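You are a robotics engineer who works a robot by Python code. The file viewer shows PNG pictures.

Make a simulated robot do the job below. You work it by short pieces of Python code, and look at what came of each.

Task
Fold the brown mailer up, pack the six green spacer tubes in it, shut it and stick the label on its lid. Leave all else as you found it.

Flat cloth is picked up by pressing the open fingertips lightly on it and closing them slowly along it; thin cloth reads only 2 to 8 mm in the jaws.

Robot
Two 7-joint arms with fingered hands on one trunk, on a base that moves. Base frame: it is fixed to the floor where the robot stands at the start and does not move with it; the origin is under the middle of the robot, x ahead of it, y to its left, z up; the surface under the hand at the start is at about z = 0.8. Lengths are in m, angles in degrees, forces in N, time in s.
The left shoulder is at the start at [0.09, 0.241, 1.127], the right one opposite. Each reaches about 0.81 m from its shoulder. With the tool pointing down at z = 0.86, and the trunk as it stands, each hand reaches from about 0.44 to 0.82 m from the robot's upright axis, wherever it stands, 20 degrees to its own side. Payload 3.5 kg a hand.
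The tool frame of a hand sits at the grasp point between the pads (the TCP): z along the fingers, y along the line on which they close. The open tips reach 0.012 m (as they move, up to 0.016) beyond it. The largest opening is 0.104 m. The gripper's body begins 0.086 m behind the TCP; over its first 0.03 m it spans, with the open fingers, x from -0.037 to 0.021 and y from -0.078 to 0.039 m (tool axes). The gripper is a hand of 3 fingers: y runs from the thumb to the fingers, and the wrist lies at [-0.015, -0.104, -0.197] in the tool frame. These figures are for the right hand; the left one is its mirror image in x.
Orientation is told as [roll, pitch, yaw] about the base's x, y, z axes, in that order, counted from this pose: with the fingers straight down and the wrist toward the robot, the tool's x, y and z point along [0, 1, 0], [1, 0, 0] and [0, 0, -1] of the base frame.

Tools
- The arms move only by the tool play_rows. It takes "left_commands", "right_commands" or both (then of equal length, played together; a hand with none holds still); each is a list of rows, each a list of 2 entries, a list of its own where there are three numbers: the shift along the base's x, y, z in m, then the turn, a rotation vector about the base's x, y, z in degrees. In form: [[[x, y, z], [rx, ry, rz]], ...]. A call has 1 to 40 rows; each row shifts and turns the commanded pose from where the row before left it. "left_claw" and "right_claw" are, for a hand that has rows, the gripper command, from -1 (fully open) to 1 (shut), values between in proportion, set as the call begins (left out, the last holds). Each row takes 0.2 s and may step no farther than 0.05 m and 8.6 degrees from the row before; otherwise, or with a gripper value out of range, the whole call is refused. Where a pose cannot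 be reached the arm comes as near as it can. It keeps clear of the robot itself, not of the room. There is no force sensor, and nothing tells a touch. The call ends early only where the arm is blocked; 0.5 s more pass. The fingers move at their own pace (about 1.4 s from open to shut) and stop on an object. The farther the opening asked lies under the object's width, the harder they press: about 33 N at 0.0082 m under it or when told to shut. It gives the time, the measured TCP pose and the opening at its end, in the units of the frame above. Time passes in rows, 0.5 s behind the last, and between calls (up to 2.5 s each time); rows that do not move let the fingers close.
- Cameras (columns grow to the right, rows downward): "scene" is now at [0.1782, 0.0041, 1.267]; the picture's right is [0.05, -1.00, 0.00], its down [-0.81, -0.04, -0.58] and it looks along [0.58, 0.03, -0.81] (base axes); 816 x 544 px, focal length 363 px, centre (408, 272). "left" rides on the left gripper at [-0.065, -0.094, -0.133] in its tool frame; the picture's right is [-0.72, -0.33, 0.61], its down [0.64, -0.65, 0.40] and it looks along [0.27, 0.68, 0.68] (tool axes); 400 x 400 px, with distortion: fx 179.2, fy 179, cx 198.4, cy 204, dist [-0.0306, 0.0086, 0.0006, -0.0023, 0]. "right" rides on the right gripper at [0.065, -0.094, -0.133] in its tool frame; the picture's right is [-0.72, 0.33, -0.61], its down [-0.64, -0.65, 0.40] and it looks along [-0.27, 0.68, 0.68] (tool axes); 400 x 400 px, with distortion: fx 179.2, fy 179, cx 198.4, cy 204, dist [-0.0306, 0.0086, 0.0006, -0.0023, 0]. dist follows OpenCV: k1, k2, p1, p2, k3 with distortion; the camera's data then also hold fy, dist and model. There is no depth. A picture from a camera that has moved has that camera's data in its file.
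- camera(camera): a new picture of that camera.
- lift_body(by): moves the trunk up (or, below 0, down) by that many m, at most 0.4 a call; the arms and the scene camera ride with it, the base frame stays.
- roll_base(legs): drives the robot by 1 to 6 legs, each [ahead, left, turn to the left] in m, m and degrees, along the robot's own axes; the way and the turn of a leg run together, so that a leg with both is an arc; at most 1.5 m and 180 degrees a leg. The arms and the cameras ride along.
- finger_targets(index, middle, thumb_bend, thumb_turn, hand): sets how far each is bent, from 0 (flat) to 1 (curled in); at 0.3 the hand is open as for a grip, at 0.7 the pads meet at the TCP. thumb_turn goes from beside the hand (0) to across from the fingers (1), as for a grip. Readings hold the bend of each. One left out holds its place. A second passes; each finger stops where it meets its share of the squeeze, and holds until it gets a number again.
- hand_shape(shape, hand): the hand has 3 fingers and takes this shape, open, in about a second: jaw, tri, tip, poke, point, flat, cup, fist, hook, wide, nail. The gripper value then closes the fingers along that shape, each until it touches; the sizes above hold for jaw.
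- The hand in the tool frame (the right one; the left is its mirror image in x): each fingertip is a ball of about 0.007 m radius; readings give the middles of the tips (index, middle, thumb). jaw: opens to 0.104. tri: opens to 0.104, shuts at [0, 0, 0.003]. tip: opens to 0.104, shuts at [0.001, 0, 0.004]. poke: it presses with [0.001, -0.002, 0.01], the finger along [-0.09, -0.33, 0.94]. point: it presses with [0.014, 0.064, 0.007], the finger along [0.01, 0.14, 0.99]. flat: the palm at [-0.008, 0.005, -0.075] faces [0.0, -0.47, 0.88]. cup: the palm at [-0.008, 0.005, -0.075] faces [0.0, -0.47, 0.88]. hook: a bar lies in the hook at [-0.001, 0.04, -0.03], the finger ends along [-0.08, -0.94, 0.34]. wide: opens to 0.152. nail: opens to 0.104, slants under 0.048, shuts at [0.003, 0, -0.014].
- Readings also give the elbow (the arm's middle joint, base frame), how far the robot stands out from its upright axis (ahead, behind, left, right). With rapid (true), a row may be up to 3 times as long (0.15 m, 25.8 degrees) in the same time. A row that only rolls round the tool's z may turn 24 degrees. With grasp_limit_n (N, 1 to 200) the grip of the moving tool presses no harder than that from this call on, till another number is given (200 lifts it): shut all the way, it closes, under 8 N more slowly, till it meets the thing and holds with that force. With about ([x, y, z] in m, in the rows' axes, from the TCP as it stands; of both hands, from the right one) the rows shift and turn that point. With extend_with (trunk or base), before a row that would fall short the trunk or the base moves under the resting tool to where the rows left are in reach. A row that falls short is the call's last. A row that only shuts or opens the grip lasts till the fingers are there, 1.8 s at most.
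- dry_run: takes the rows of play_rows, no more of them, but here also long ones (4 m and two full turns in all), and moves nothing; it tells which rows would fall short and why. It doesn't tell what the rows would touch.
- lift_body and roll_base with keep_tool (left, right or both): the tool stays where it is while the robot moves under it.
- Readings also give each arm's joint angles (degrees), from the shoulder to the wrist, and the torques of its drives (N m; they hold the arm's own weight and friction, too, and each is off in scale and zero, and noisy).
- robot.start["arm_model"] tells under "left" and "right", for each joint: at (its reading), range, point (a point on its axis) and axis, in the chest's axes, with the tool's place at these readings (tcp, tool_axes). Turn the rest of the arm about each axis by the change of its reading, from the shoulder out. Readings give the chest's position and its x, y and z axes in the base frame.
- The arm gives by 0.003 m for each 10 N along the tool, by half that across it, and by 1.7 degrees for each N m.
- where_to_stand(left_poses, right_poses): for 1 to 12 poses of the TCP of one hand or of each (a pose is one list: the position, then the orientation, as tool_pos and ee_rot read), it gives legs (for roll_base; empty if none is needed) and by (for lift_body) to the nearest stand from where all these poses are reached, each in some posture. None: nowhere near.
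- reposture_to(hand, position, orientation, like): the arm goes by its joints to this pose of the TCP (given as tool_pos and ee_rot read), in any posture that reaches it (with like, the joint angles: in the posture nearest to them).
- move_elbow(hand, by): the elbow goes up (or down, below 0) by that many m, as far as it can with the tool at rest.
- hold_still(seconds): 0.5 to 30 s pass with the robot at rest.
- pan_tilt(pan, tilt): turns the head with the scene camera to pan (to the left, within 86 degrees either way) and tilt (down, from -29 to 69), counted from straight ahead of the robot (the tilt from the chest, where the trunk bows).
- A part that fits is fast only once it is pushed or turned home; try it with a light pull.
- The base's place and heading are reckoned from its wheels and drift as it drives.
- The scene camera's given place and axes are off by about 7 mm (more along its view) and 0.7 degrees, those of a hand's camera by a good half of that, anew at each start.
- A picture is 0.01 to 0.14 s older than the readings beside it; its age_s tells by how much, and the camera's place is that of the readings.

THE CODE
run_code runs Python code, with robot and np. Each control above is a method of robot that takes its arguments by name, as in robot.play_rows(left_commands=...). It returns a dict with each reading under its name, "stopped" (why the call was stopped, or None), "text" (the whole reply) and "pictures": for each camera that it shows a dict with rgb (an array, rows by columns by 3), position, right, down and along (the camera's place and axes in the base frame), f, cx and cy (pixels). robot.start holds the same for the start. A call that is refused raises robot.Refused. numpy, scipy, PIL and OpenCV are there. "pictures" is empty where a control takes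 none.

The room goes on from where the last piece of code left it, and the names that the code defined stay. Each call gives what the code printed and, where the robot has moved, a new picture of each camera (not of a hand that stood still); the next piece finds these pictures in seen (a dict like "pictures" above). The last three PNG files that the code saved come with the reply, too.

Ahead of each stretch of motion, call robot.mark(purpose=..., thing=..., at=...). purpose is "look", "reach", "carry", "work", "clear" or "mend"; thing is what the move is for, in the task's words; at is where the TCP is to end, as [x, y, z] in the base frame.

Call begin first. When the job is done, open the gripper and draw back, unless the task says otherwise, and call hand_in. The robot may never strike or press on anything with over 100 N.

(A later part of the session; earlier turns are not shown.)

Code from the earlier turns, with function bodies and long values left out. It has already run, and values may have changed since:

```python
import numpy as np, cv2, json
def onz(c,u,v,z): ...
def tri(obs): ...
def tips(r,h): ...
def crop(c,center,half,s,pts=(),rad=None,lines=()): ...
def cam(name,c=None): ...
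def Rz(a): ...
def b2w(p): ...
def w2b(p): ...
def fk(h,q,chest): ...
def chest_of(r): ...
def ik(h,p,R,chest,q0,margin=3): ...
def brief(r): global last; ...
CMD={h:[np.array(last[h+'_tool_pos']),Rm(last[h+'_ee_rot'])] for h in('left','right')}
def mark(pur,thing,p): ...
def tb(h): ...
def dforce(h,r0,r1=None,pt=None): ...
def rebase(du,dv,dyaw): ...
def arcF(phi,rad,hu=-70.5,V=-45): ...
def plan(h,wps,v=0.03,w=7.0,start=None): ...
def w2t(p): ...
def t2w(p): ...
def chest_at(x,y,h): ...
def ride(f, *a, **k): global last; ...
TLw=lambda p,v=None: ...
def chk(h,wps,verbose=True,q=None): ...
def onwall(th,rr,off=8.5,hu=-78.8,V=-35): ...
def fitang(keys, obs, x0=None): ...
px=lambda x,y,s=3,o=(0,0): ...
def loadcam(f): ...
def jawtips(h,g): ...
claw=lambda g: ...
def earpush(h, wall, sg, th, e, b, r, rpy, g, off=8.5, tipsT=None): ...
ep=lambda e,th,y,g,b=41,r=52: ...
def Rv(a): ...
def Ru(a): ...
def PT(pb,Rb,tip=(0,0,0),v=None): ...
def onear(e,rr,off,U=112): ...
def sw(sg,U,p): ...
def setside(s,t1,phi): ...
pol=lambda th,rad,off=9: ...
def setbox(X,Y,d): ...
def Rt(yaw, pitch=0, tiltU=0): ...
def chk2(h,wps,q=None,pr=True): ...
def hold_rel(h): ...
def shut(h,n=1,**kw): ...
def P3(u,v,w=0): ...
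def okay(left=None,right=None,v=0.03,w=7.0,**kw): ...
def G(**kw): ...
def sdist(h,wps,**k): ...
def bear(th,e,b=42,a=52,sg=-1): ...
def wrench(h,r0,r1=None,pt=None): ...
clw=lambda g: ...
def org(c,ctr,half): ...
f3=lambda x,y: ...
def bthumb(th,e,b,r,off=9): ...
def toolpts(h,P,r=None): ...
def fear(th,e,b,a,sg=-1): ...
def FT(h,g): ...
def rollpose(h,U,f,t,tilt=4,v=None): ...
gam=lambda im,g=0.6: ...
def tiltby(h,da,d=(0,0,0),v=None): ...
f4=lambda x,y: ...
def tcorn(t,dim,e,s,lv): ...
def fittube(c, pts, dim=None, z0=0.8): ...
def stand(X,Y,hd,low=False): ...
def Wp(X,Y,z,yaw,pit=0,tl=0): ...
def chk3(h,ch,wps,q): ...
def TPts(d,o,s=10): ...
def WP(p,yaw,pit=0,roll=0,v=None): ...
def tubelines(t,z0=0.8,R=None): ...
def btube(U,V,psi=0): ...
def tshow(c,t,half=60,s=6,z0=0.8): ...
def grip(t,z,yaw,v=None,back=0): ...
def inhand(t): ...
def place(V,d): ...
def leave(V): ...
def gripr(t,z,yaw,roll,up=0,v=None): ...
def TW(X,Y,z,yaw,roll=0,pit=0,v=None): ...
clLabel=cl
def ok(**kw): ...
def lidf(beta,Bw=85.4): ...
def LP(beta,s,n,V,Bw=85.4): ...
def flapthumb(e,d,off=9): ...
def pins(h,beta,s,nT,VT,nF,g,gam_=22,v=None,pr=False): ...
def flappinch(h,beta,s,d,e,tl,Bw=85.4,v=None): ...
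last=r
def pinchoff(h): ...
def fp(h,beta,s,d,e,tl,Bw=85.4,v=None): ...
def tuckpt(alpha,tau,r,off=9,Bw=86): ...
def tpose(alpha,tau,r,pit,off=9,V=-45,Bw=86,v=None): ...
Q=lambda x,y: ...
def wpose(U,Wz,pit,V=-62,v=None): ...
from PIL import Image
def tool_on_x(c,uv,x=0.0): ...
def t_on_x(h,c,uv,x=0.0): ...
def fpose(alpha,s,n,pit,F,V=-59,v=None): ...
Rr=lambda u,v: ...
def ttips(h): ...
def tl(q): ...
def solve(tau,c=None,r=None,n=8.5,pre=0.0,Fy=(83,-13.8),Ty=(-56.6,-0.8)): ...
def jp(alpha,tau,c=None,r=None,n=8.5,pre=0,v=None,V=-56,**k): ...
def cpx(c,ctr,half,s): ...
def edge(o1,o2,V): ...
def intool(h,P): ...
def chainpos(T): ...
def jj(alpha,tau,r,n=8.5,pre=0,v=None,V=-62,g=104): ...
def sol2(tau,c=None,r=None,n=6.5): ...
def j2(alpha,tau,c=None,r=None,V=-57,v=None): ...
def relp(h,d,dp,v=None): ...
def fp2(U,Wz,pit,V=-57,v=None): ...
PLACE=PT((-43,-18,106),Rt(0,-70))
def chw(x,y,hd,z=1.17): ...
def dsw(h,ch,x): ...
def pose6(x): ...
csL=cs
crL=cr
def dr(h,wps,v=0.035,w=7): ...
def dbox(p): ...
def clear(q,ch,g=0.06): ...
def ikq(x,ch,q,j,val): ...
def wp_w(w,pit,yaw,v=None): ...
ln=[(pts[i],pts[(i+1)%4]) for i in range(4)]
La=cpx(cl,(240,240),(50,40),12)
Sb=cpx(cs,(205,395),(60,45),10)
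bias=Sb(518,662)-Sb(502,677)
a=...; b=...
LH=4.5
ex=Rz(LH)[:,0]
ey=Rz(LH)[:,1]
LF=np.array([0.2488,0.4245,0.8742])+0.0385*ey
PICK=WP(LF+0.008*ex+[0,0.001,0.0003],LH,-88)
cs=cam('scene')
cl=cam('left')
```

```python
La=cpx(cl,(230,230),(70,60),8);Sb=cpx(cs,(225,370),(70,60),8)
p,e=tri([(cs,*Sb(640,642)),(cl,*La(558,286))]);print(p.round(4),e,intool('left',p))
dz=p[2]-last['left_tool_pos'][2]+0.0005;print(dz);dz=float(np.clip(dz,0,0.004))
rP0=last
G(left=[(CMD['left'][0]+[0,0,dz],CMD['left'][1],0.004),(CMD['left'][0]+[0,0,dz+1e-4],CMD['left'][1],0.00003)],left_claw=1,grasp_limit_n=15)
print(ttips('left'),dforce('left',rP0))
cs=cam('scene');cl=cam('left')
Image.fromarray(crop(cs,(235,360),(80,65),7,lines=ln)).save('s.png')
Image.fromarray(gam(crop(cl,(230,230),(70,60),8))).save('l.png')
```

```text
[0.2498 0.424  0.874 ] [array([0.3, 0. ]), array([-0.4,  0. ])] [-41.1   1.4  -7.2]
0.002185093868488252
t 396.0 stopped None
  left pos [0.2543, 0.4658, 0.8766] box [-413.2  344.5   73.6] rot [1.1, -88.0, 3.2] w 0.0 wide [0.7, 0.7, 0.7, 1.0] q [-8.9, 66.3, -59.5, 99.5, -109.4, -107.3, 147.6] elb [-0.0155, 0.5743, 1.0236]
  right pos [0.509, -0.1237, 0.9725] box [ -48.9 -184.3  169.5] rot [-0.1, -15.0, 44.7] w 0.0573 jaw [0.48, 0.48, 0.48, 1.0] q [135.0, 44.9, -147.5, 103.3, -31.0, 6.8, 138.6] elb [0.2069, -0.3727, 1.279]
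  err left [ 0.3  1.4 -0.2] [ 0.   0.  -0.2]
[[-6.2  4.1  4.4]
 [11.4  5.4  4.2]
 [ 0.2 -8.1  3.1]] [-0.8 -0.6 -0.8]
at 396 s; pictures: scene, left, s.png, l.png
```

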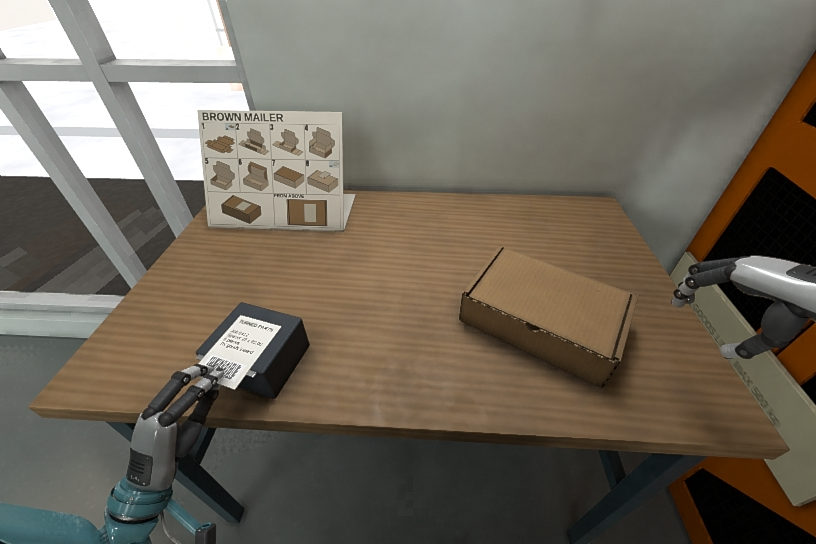

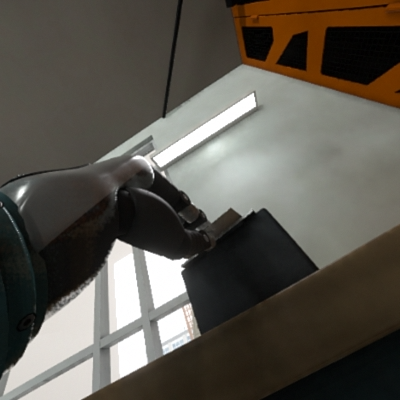

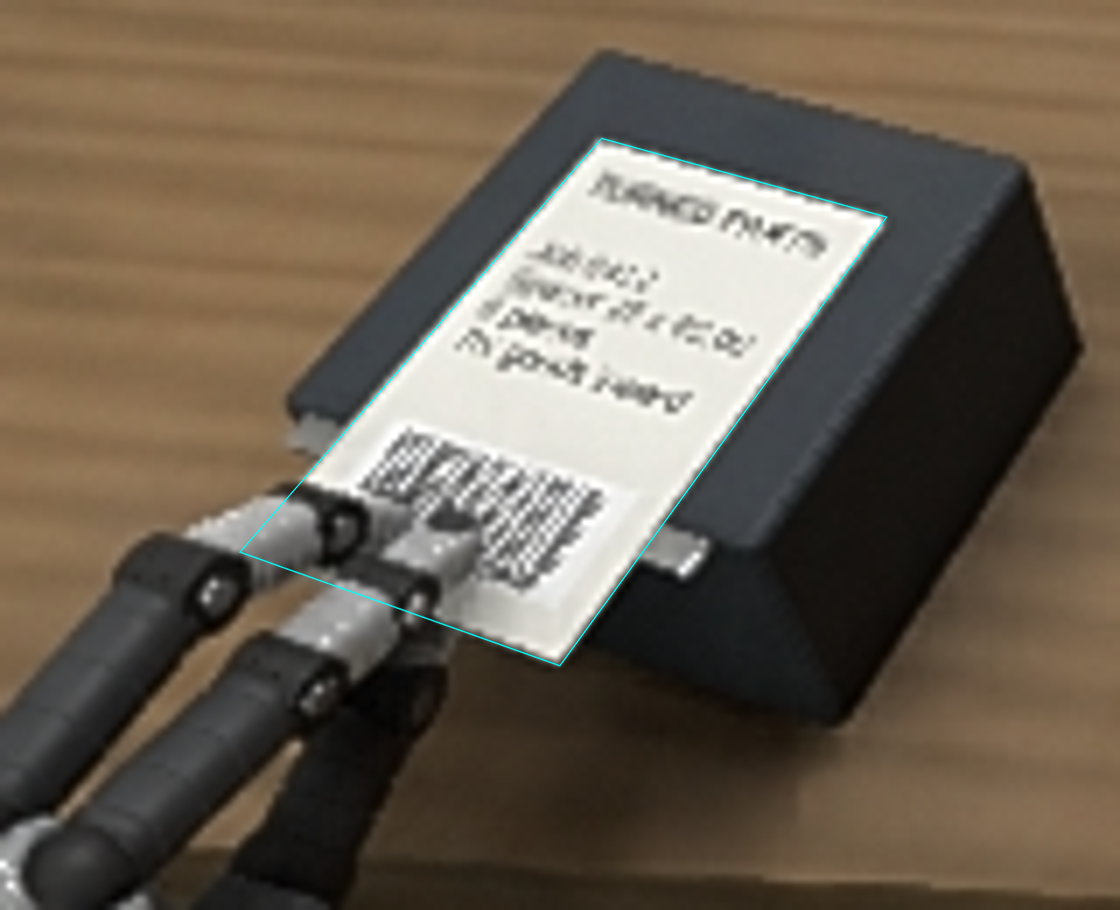

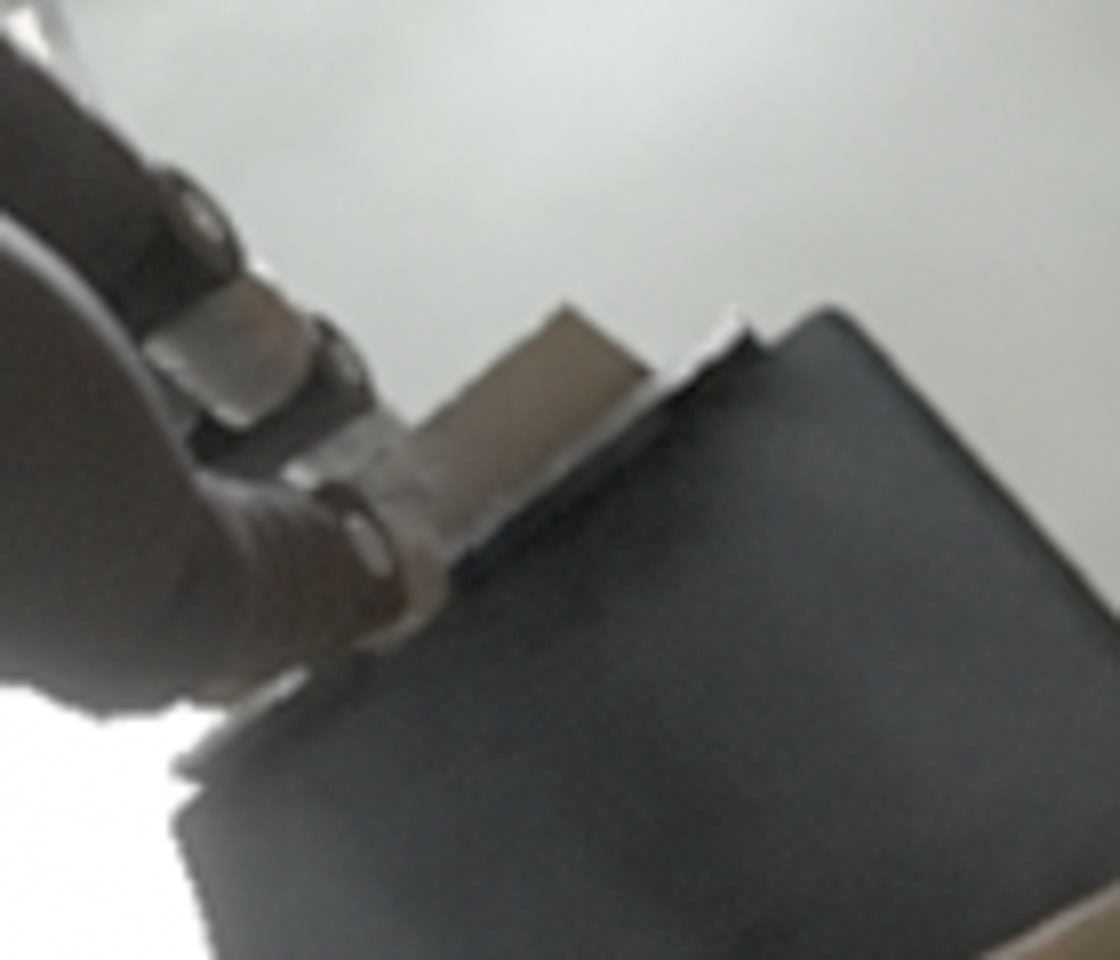

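```python
p0,R0=CMD['left']
PL=[(p0-0.006*ex+[0,0,0.004],R0,0.003),(p0-0.014*ex+[0,0,0.018],R0,0.007)]
mark('carry','label',PL[-1][0])
rP1=last
G(left=PL)
print(ttips('left'),dforce('left',rP1))
cs=cam('scene');cl=cam('left')
Image.fromarray(crop(cs,(235,360),(80,65),7,lines=ln)).save('s.png')
Image.fromarray(gam(crop(cl,(230,240),(70,60),8))).save('l.png')
```

```text
t 397.5 stopped None
  left pos [0.2395, 0.4658, 0.8952] box [-427.8  341.6   92.2] rot [1.4, -87.8, 2.9] w 0.0 wide [0.71, 0.71, 0.7, 1.0] q [-11.7, 69.9, -59.8, 104.6, -109.9, -109.6, 145.1] elb [-0.0182, 0.5884, 1.0429]
  right pos [0.5088, -0.1236, 0.9727] box [ -49.1 -184.3  169.7] rot [-0.2, -15.0, 44.7] w 0.0573 jaw [0.48, 0.48, 0.48, 1.0] q [135.0, 44.9, -147.5, 103.3, -31.0, 6.8, 138.6] elb [0.2069, -0.3727, 1.279]
  err left [-0.8  2.3  0.4] [ 0.   0.2 -0.2]
[[-9.   2.   3.4]
 [12.4  4.   3.9]
 [-1.5 -7.2  2.6]] [-0.3 -0.2  0.9]
at 397 s; pictures: scene, left, s.png, l.png
```

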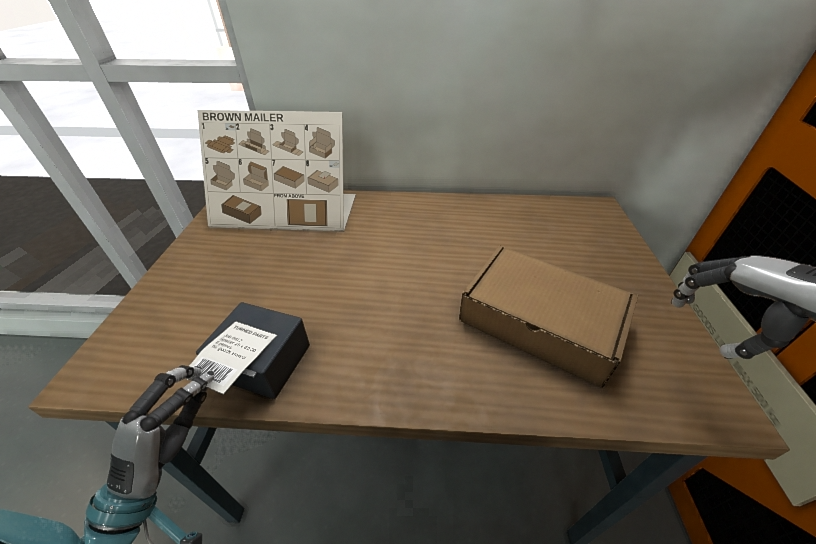

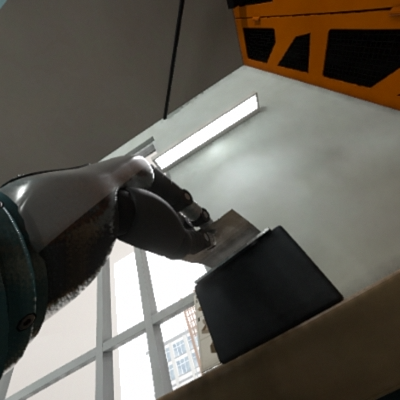

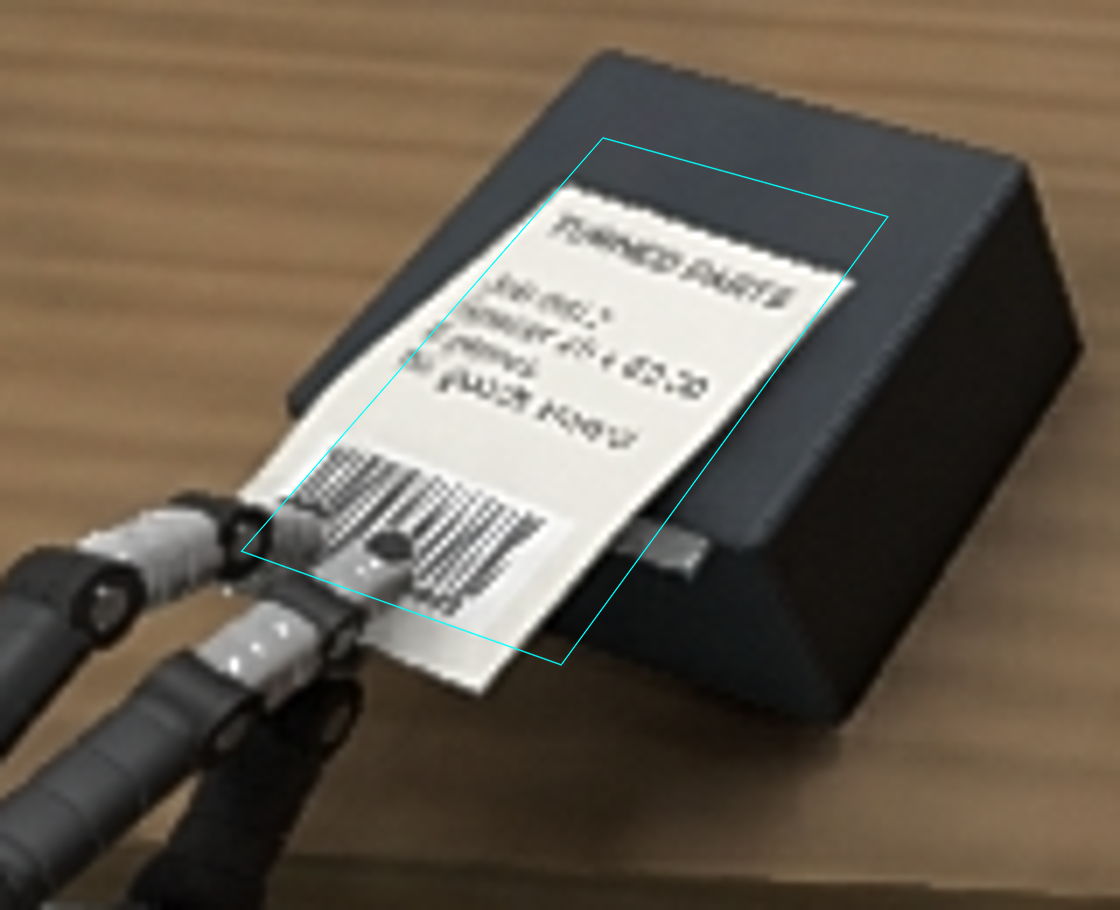

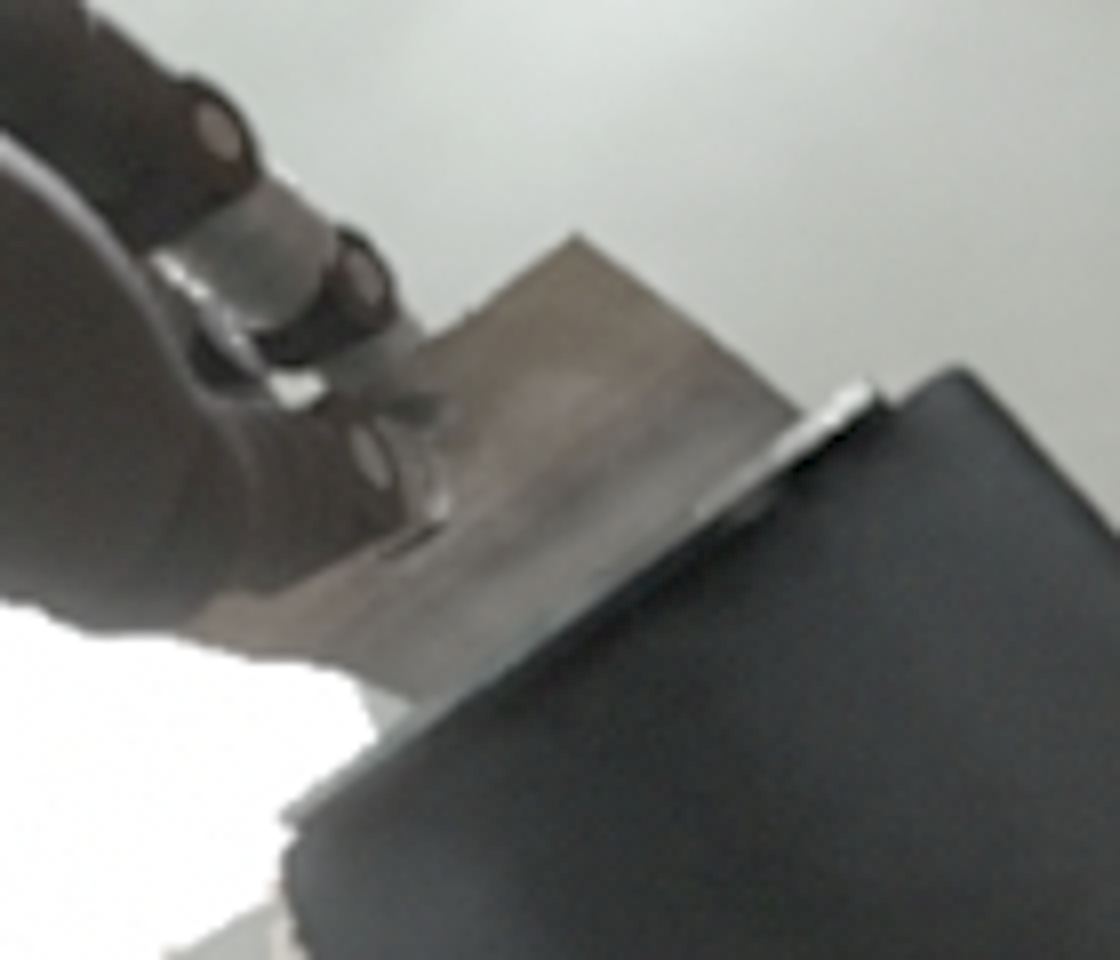

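```python
p0,R0=CMD['left']
PL=[WP(p0+[-0.002,-0.003,0.04],LH,-87,v=0.015),WP(p0+[0.01,-0.03,0.075],3,-85,v=0.02)]
mark('carry','label',PLACE[0])
G(left=PL,left_claw=1,grasp_limit_n=8)
print(ttips('left'))
cs=cam('scene');cl=cam('left')
Image.fromarray(crop(cs,(220,340),(100,80),6)).save('s.png')
Image.fromarray(gam(crop(cl,(240,260),(90,90),6))).save('l.png')
```

```text
t 398.9 stopped None
  left pos [0.2509, 0.4336, 0.9704] box [-410.3  312.2  167.4] rot [-1.3, -85.1, 4.6] w 0.0 wide [0.7, 0.71, 0.7, 1.0] q [-14.1, 82.4, -58.8, 126.7, -107.8, -106.8, 134.0] elb [0.0009, 0.6078, 1.1041]
  right pos [0.5088, -0.1236, 0.9727] box [ -49.1 -184.3  169.7] rot [-0.2, -15.0, 44.7] w 0.0573 jaw [0.48, 0.48, 0.48, 1.0] q [135.0, 44.9, -147.5, 103.3, -31.0, 6.8, 138.6] elb [0.2069, -0.3727, 1.279]
  err left [1.  0.4 0.6] [-0.1 -0.1  0.3]
[[-6.8  2.9  3.9]
 [ 9.2  4.   4.3]
 [ 0.3 -8.2  2.7]]
at 399 s; pictures: scene, left, s.png, l.png
```

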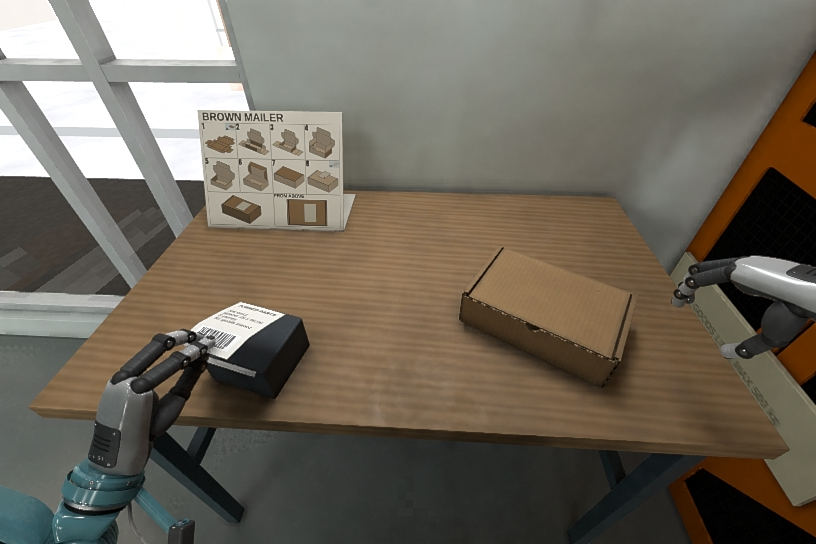

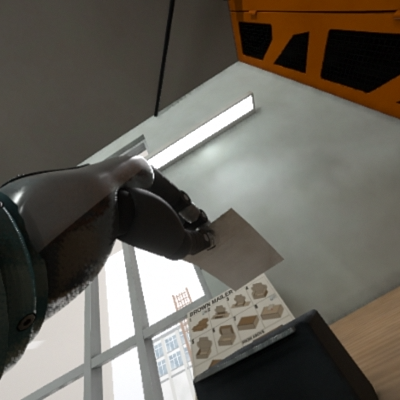

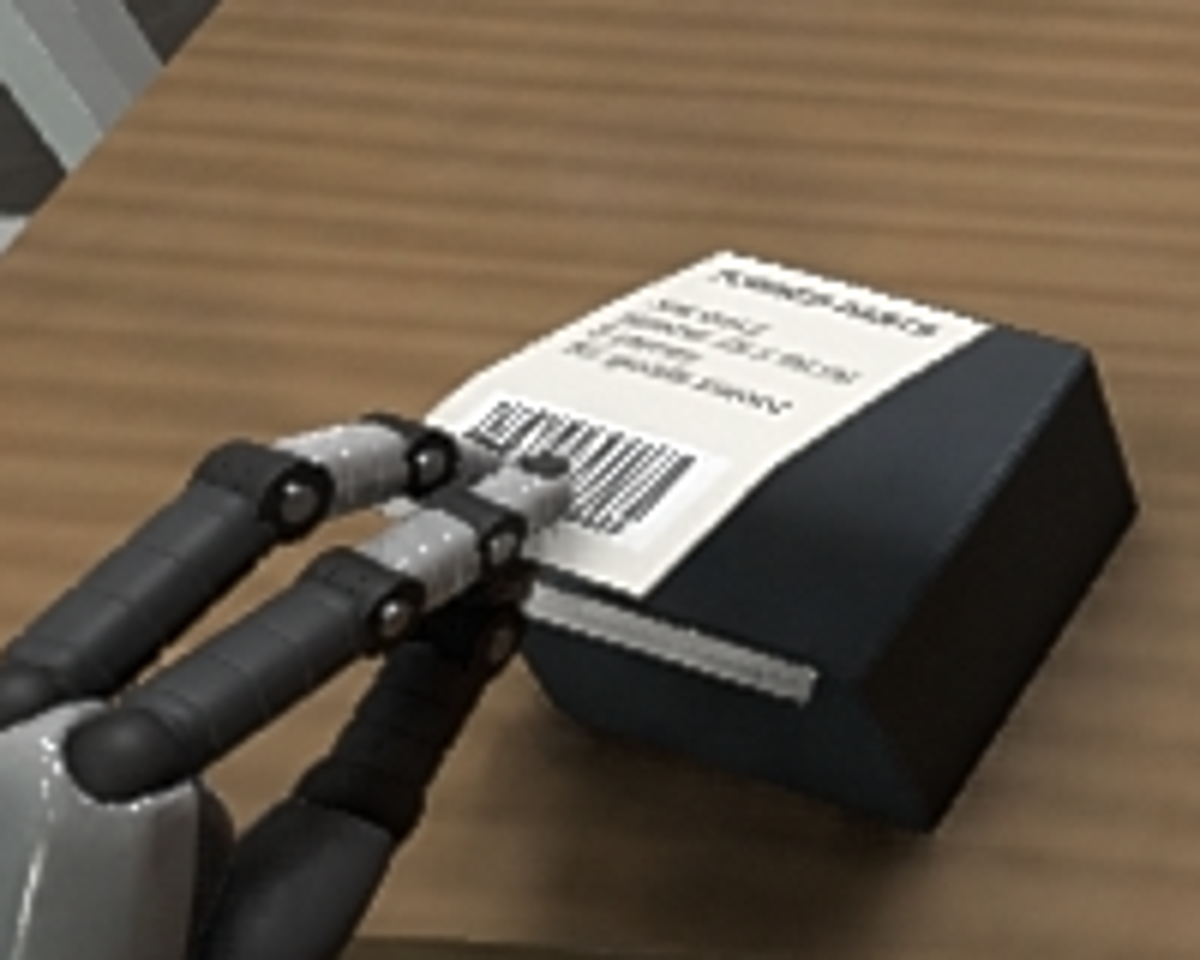

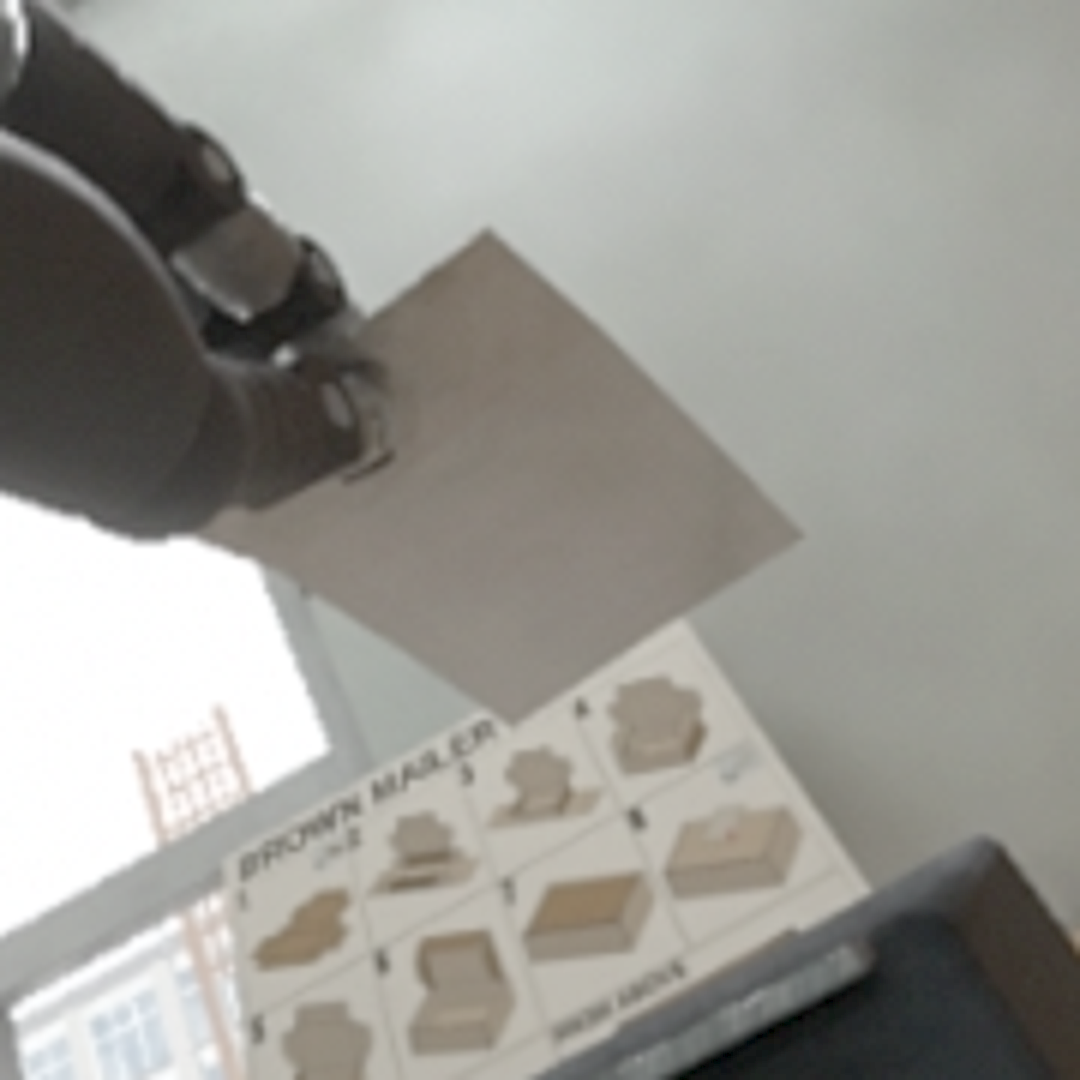

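```python
La=cpx(cl,(240,260),(90,90),6);Sb=cpx(cs,(220,340),(100,80),6)
LT={}
for nm,a,b in [('FR',Sb(645,599),La(488,226)),('BR',Sb(997,323),La(806,537)),('BL',Sb(725,250),La(515,727)),('k1R',Sb(775,468),La(612,340))]:
    p,e=tri([(cs,*a),(cl,*b)]);LT[nm]=intool('left',p);print(nm,p.round(4),e,LT[nm])
# mailer pose from this stand
Sc=cpx(csL,(0,0,0.05),(110,85),6)
crop_r=crop(crL,(145,190),(70,80),7);Image.fromarray(gam(crop_r)).save('r.png')
```

```text
FR [0.2454 0.3929 0.9687] [array([-0.4, -0. ]), array([ 0.5, -0. ])] [-40.4  -2.5  -7.7]
BR [0.353  0.4007 0.9316] [array([-0.3, -0.1]), array([ 0.4, -0. ])] [-38.7 -30.2 103. ]
BL [0.3475 0.4763 0.932 ] [array([0.2, 0. ]), array([-0.2, -0. ])] [ 37.1 -29.7 101.8]
k1R [0.2841 0.3964 0.9606] [array([0.4, 0.1]), array([-0.5,  0. ])] [-39.1  -7.2  31.7]
at 399 s; pictures: r.png
```

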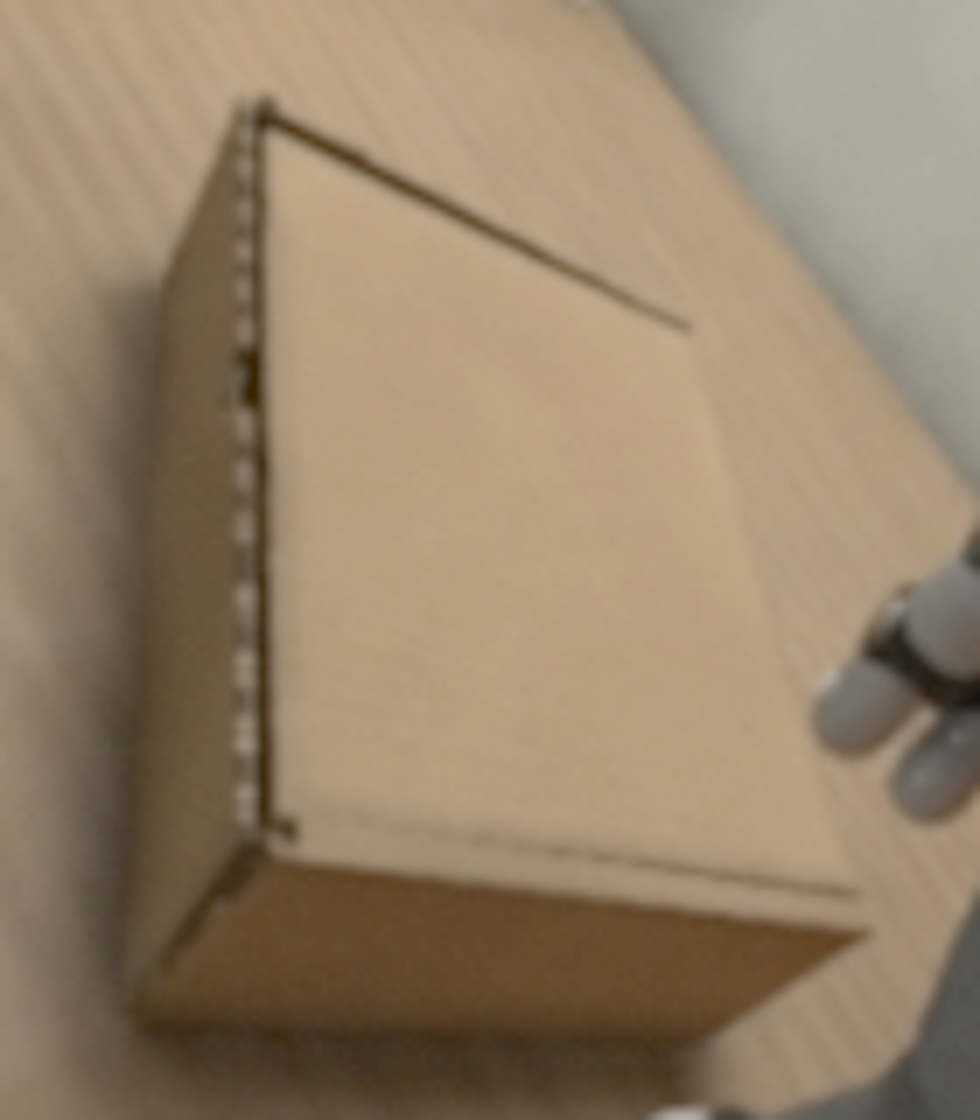

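```python
Rc=cpx(crL,(145,190),(70,80),7)
LID={}
for nm,a,b in [('FL',(203,463),(270,132)),('BL',(410,183),(690,335)),('BR',(1166,455),(857,888)),('FR',(1060,840),(278,815)),('wallFR',(1092,868),(245,840)),('botFR',(992,1012),(130,1020))]:
    p,e=tri([(csL,*Sc(*a)),(crL,*Rc(*b))]);LID[nm]=w2b(p)*1000;print(nm,LID[nm].round(1),e,(w2b(onz(csL,*Sc(*a),0.8745))*1000).round(1))
```

```text
FL [-72.8 115.9  69.6] [array([-0. ,  0.3]), array([ 0.2, -0.1])] [-73.9 115.4  71.5]
BL [ 79.  115.2  73.2] [array([ 0.2, -0.6]), array([-0.4,  0.1])] [ 79.3 115.5  71.5]
BR [  80.  -113.8   72.2] [array([ 0.3, -0.6]), array([-0.5,  0.2])] [  79.  -113.7   71.5]
FR [ -75.2 -115.    70.3] [array([0. , 0.3]), array([ 0.3, -0.2])] [ -75.7 -114.7   71.5]
wallFR [ -82.2 -122.7   72.8] [array([0.1, 0.6]), array([ 0.6, -0.3])] [ -80.  -122.7   71.5]
botFR [ -74.4 -123.7   -2.3] [array([0.1, 0.6]), array([ 0.6, -0.4])] [-133.  -111.1   71.5]
at 399 s; pictures: none, as the robot has not moved
```

```python
rebase(2.5,0.5,-0.2)
def LPz(U,Wz,th,V=-17.5,v=None): return PT((U,V,Wz),Rt(-0.9,-90+th),v=v)
PK=np.array([0.001,-0.002,0.010])
def RP(U,V,Wz,yaw=65,pit=-26,v=None): return PT((U,V,Wz),Rt(yaw,pit),PK,v=v)
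CL=[WP((0.33,0.32,0.985),0,-80),WP((0.47,0.14,0.975),-8,-75),LPz(-32,146,18)]
LAY=[LPz(-32,131,18,v=0.008),LPz(-39,114,21,v=0.008),LPz(-43,101,25,v=0.006)]
print(dr('left',CL+LAY+[LPz(-75,101,27),LPz(-150,125,30)])['text'][:300])
q=np.array(last['left_joint angles']);ch=chest_of(last)
for p,R in plan('left',CL+LAY,0.05,10):
    q,e=ik('left',p,R,ch,q,margin=1);pts=fk('left',q,ch)[2];print('  ',p.round(2),q.round(),round(e,1),pts[3].round(2),w2t(pts[5]).round(2),round(clear(q,ch,0.01)[0],3))
RW=[RP(35,-100,125),RP(42,-19,85),RP(42,-19,68),RP(-48,-19,66),RP(-48,10,66),RP(48,10,68),RP(48,-48,68),RP(-48,-48,66)]
print(dr('right',RW)['text'][:300]);chk2('right',RW);print(sdist('right',RW).max())
```

```text
every row is in reach
left fingertips at the last pose, as now bent (base frame): [[0.448, 0.053, 0.928], [0.452, 0.07, 0.929], [0.444, 0.062, 0.919]]
   [0.28 0.39 0.98] [ -10.   78.  -57.  131. -106.  -97.  128.] 0.0 [0.   0.6  1.08] [-0.17  0.8   0.09] 0.055
   [0.31 0.35 0.98] [  -4.   71.  -56.  134. -103.  -86.  121.] 0.0 [0.   0.59 1.05] [-0.16  0.76  0.11] 0.068
   [0.33 0.31 0.98] [  2.  63. -56. 136. -98. -77. 113.] 0.0 [0.01 0.57 1.01] [-0.14  0.72  0.12] 0.085
   [0.36 0.28 0.98] [  9.  55. -57. 133. -94. -70. 108.] 0.0 [0.03 0.54 0.97] [-0.13  0.68  0.12] 0.087
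   [0.39 0.24 0.98] [ 15.  47. -57. 129. -89. -64. 102.] 0.0 [0.05 0.51 0.95] [-0.11  0.64  0.12] 0.075
   [0.42 0.2  0.98] [ 20.  39. -58. 124. -85. -60.  99.] 0.0 [0.08 0.48 0.92] [-0.09  0.6   0.12] 0.064
   [0.45 0.16 0.98] [ 26.  31. -59. 118. -82. -57.  96.] 0.0 [0.11 0.45 0.91] [-0.07  0.56  0.12] 0.057
   [0.48 0.12 0.97] [ 30.  24. -60. 110. -80. -54.  96.] 0.0 [0.13 0.41 0.91] [-0.05  0.52  0.12] 0.043
   [0.52 0.09 0.96] [ 35.  18. -61. 100. -79. -51.  98.] 0.0 [0.16 0.38 0.91] [-0.03  0.48  0.12] 0.042
   [0.55 0.05 0.95] [ 40.  11. -62.  88. -80. -49. 102.] 0.0 [0.18 0.34 0.92] [-0.01  0.44  0.11] 0.04
   [0.56 0.04 0.94] [ 42.   8. -62.  82. -82. -48. 105.] 0.0 [0.19 0.33 0.92] [-0.    0.42  0.11] 0.046
   [0.56 0.04 0.94] [ 42.   8. -63.  81. -83. -49. 107.] 0.0 [0.19 0.33 0.92] [-0.    0.42  0.1 ] 0.038
   [0.56 0.04 0.93] [ 41.   8. -63.  80. -83. -49. 107.] 0.0 [0.19 0.33 0.92] [-0.01  0.43  0.09] 0.034
   [0.56 0.04 0.92] [ 41.   8. -63.  81. -82. -48. 106.] 0.0 [0.18 0.33 0.92] [-0.01  0.43  0.09] 0.032
   [0.55 0.04 0.92] [ 40.   8. -63.  82. -80. -48. 104.] 0.0 [0.18 0.33 0.92] [-0.01  0.43  0.09] 0.031
   [0.55 0.04 0.91] [ 39.   8. -62.  82. -78. -47. 102.] 0.0 [0.18 0.33 0.91] [-0.01  0.43  0.09] 0.032
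   [0.55 0.04 0.9 ] [ 39.   8. -62.  83. -75. -47. 100.] 0.0 [0.18 0.33 0.91] [-0.02  0.43  0.09] 0.034
every row is in reach
right fingertips at the last pose, as now bent (base frame): [[0.553, 0.038, 0.892], [0.567, 0.028, 0.892], [0.519, -0.018, 0.861]]
    r [  35. -103.  135.] [  98.   36. -109.   68.  -20.   22.  108.] 0.0 elb [-0.21  0.05  0.35]
    r [ 42. -22.  95.] [  92.   21. -107.   54.  -19.   20.  106.] 0.0 elb [-0.16  0.11  0.32]
    r [ 42. -22.  78.] [  89.   21. -105.   52.  -19.   21.  104.] 0.0 elb [-0.16  0.11  0.31]
    r [-48. -22.  76.] [  96.   31. -115.   85.  -16.   -1.  106.] 0.0 elb [-0.19  0.06  0.34]
    r [-48.   7.  76.] [  96.   26. -116.   82.  -15.   -3.  107.] 0.0 elb [-0.17  0.08  0.34]
    r [48.  7. 78.] [  89.   14. -108.   43.  -12.   23.  100.] 0.0 elb [-0.14  0.14  0.31]
    r [ 48. -51.  78.] [  90.   24. -107.   52.  -12.   23.   98.] 0.0 elb [-0.17  0.1   0.31]
    r [-48. -51.  76.] [  95.   36. -114.   88.  -12.    1.   99.] 0.0 elb [-0.21  0.05  0.34]
0.557
at 399 s; pictures: scene
```

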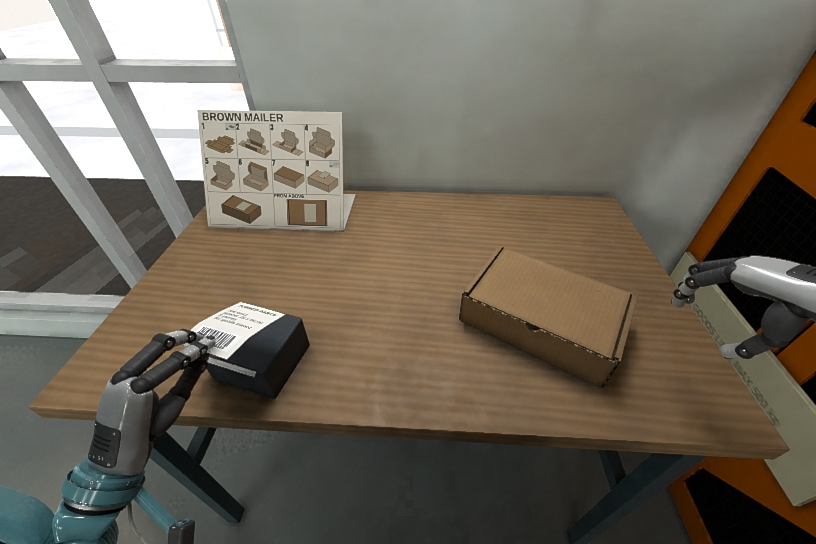

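```python
r=robot.hand_shape(shape='poke',hand='right');brief(r);print(ttips('right'))
RH=[RP(30,-110,135,yaw=63,pit=-26)]
mark('carry','label',LAY[-1][0])
G(left=CL,right=RH,v=0.03,w=6)
print(ttips('left'),tb('left'),tb('right'))
cs=cam('scene');cl=cam('left');cr=cam('right')
TG=[b2w(np.array(q)/1000) for q in [(-57,19,71),(57,19,71.5),(57,-57,71.5),(-57,-57,71)]];tl_=[(TG[i],TG[(i+1)%4]) for i in range(4)]
Image.fromarray(crop(cs,(550,300),(120,100),5,lines=tl_)).save('s.png')
Image.fromarray(gam(crop(cl,(240,260),(130,130),4,lines=tl_))).save('l.png')
Image.fromarray(gam(crop(cr,(200,200),(200,200),3,lines=tl_))).save('r.png')
```

```text
t 400.5 stopped None
  left pos [0.2508, 0.4339, 0.9701] box [-414.1  310.6  167.1] rot [-1.3, -85.1, 4.4] w 0.0 wide [0.7, 0.71, 0.7, 1.0] q [-14.1, 82.3, -58.8, 126.5, -107.9, -106.9, 134.1] elb [0.0009, 0.6078, 1.1041]
  right pos [0.5088, -0.1236, 0.9727] box [ -51.  -184.9  169.7] rot [-0.2, -15.0, 44.7] w 0.0 poke [0.68, 0.9, 1.0, 0.95] q [135.0, 45.0, -147.5, 103.3, -31.0, 6.8, 138.6] elb [0.2069, -0.3727, 1.279]
[[  1.    5.7   5.3]
 [-10.6  -3.2 -42. ]
 [ 10.3   2.2 -36.5]]
t 405.1 stopped None
  left pos [0.5584, 0.0363, 0.9482] box [-33.9 -18.4 145.2] rot [-0.3, -72.1, -11.6] w 0.0 wide [0.7, 0.71, 0.7, 1.0] q [40.6, 7.2, -59.8, 83.4, -82.2, -46.5, 103.1] elb [0.1825, 0.3254, 0.9137]
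  right pos [0.6037, -0.068, 0.9478] box [  31.1 -111.7  144.8] rot [0.0, -26.0, 51.5] w 0.0 poke [0.71, 0.93, 1.0, 1.0] q [100.1, 39.5, -108.9, 73.8, -26.9, 19.5, 116.0] elb [0.2591, -0.3393, 1.1609]
  err left [-1.9 -0.9 -0.8] [-0.1 -0.1  0.4]
  err right [ 1.4  1.1 -0.1] [-0.   0.  -0.1]
[[-6.8  2.9  3.9]
 [11.1  4.5  4.3]
 [-1.  -6.5  2.9]] [[-29.4 -25.2 146.8]
 [-28.4  -7.3 148.1]
 [-33.2 -19.4 138.1]] [[  30.  -108.3  142. ]
 [  27.4 -137.3  184.9]
 [  15.9 -127.7  180.1]]
at 405 s; pictures: scene, right, left, s.png, l.png, r.png
```

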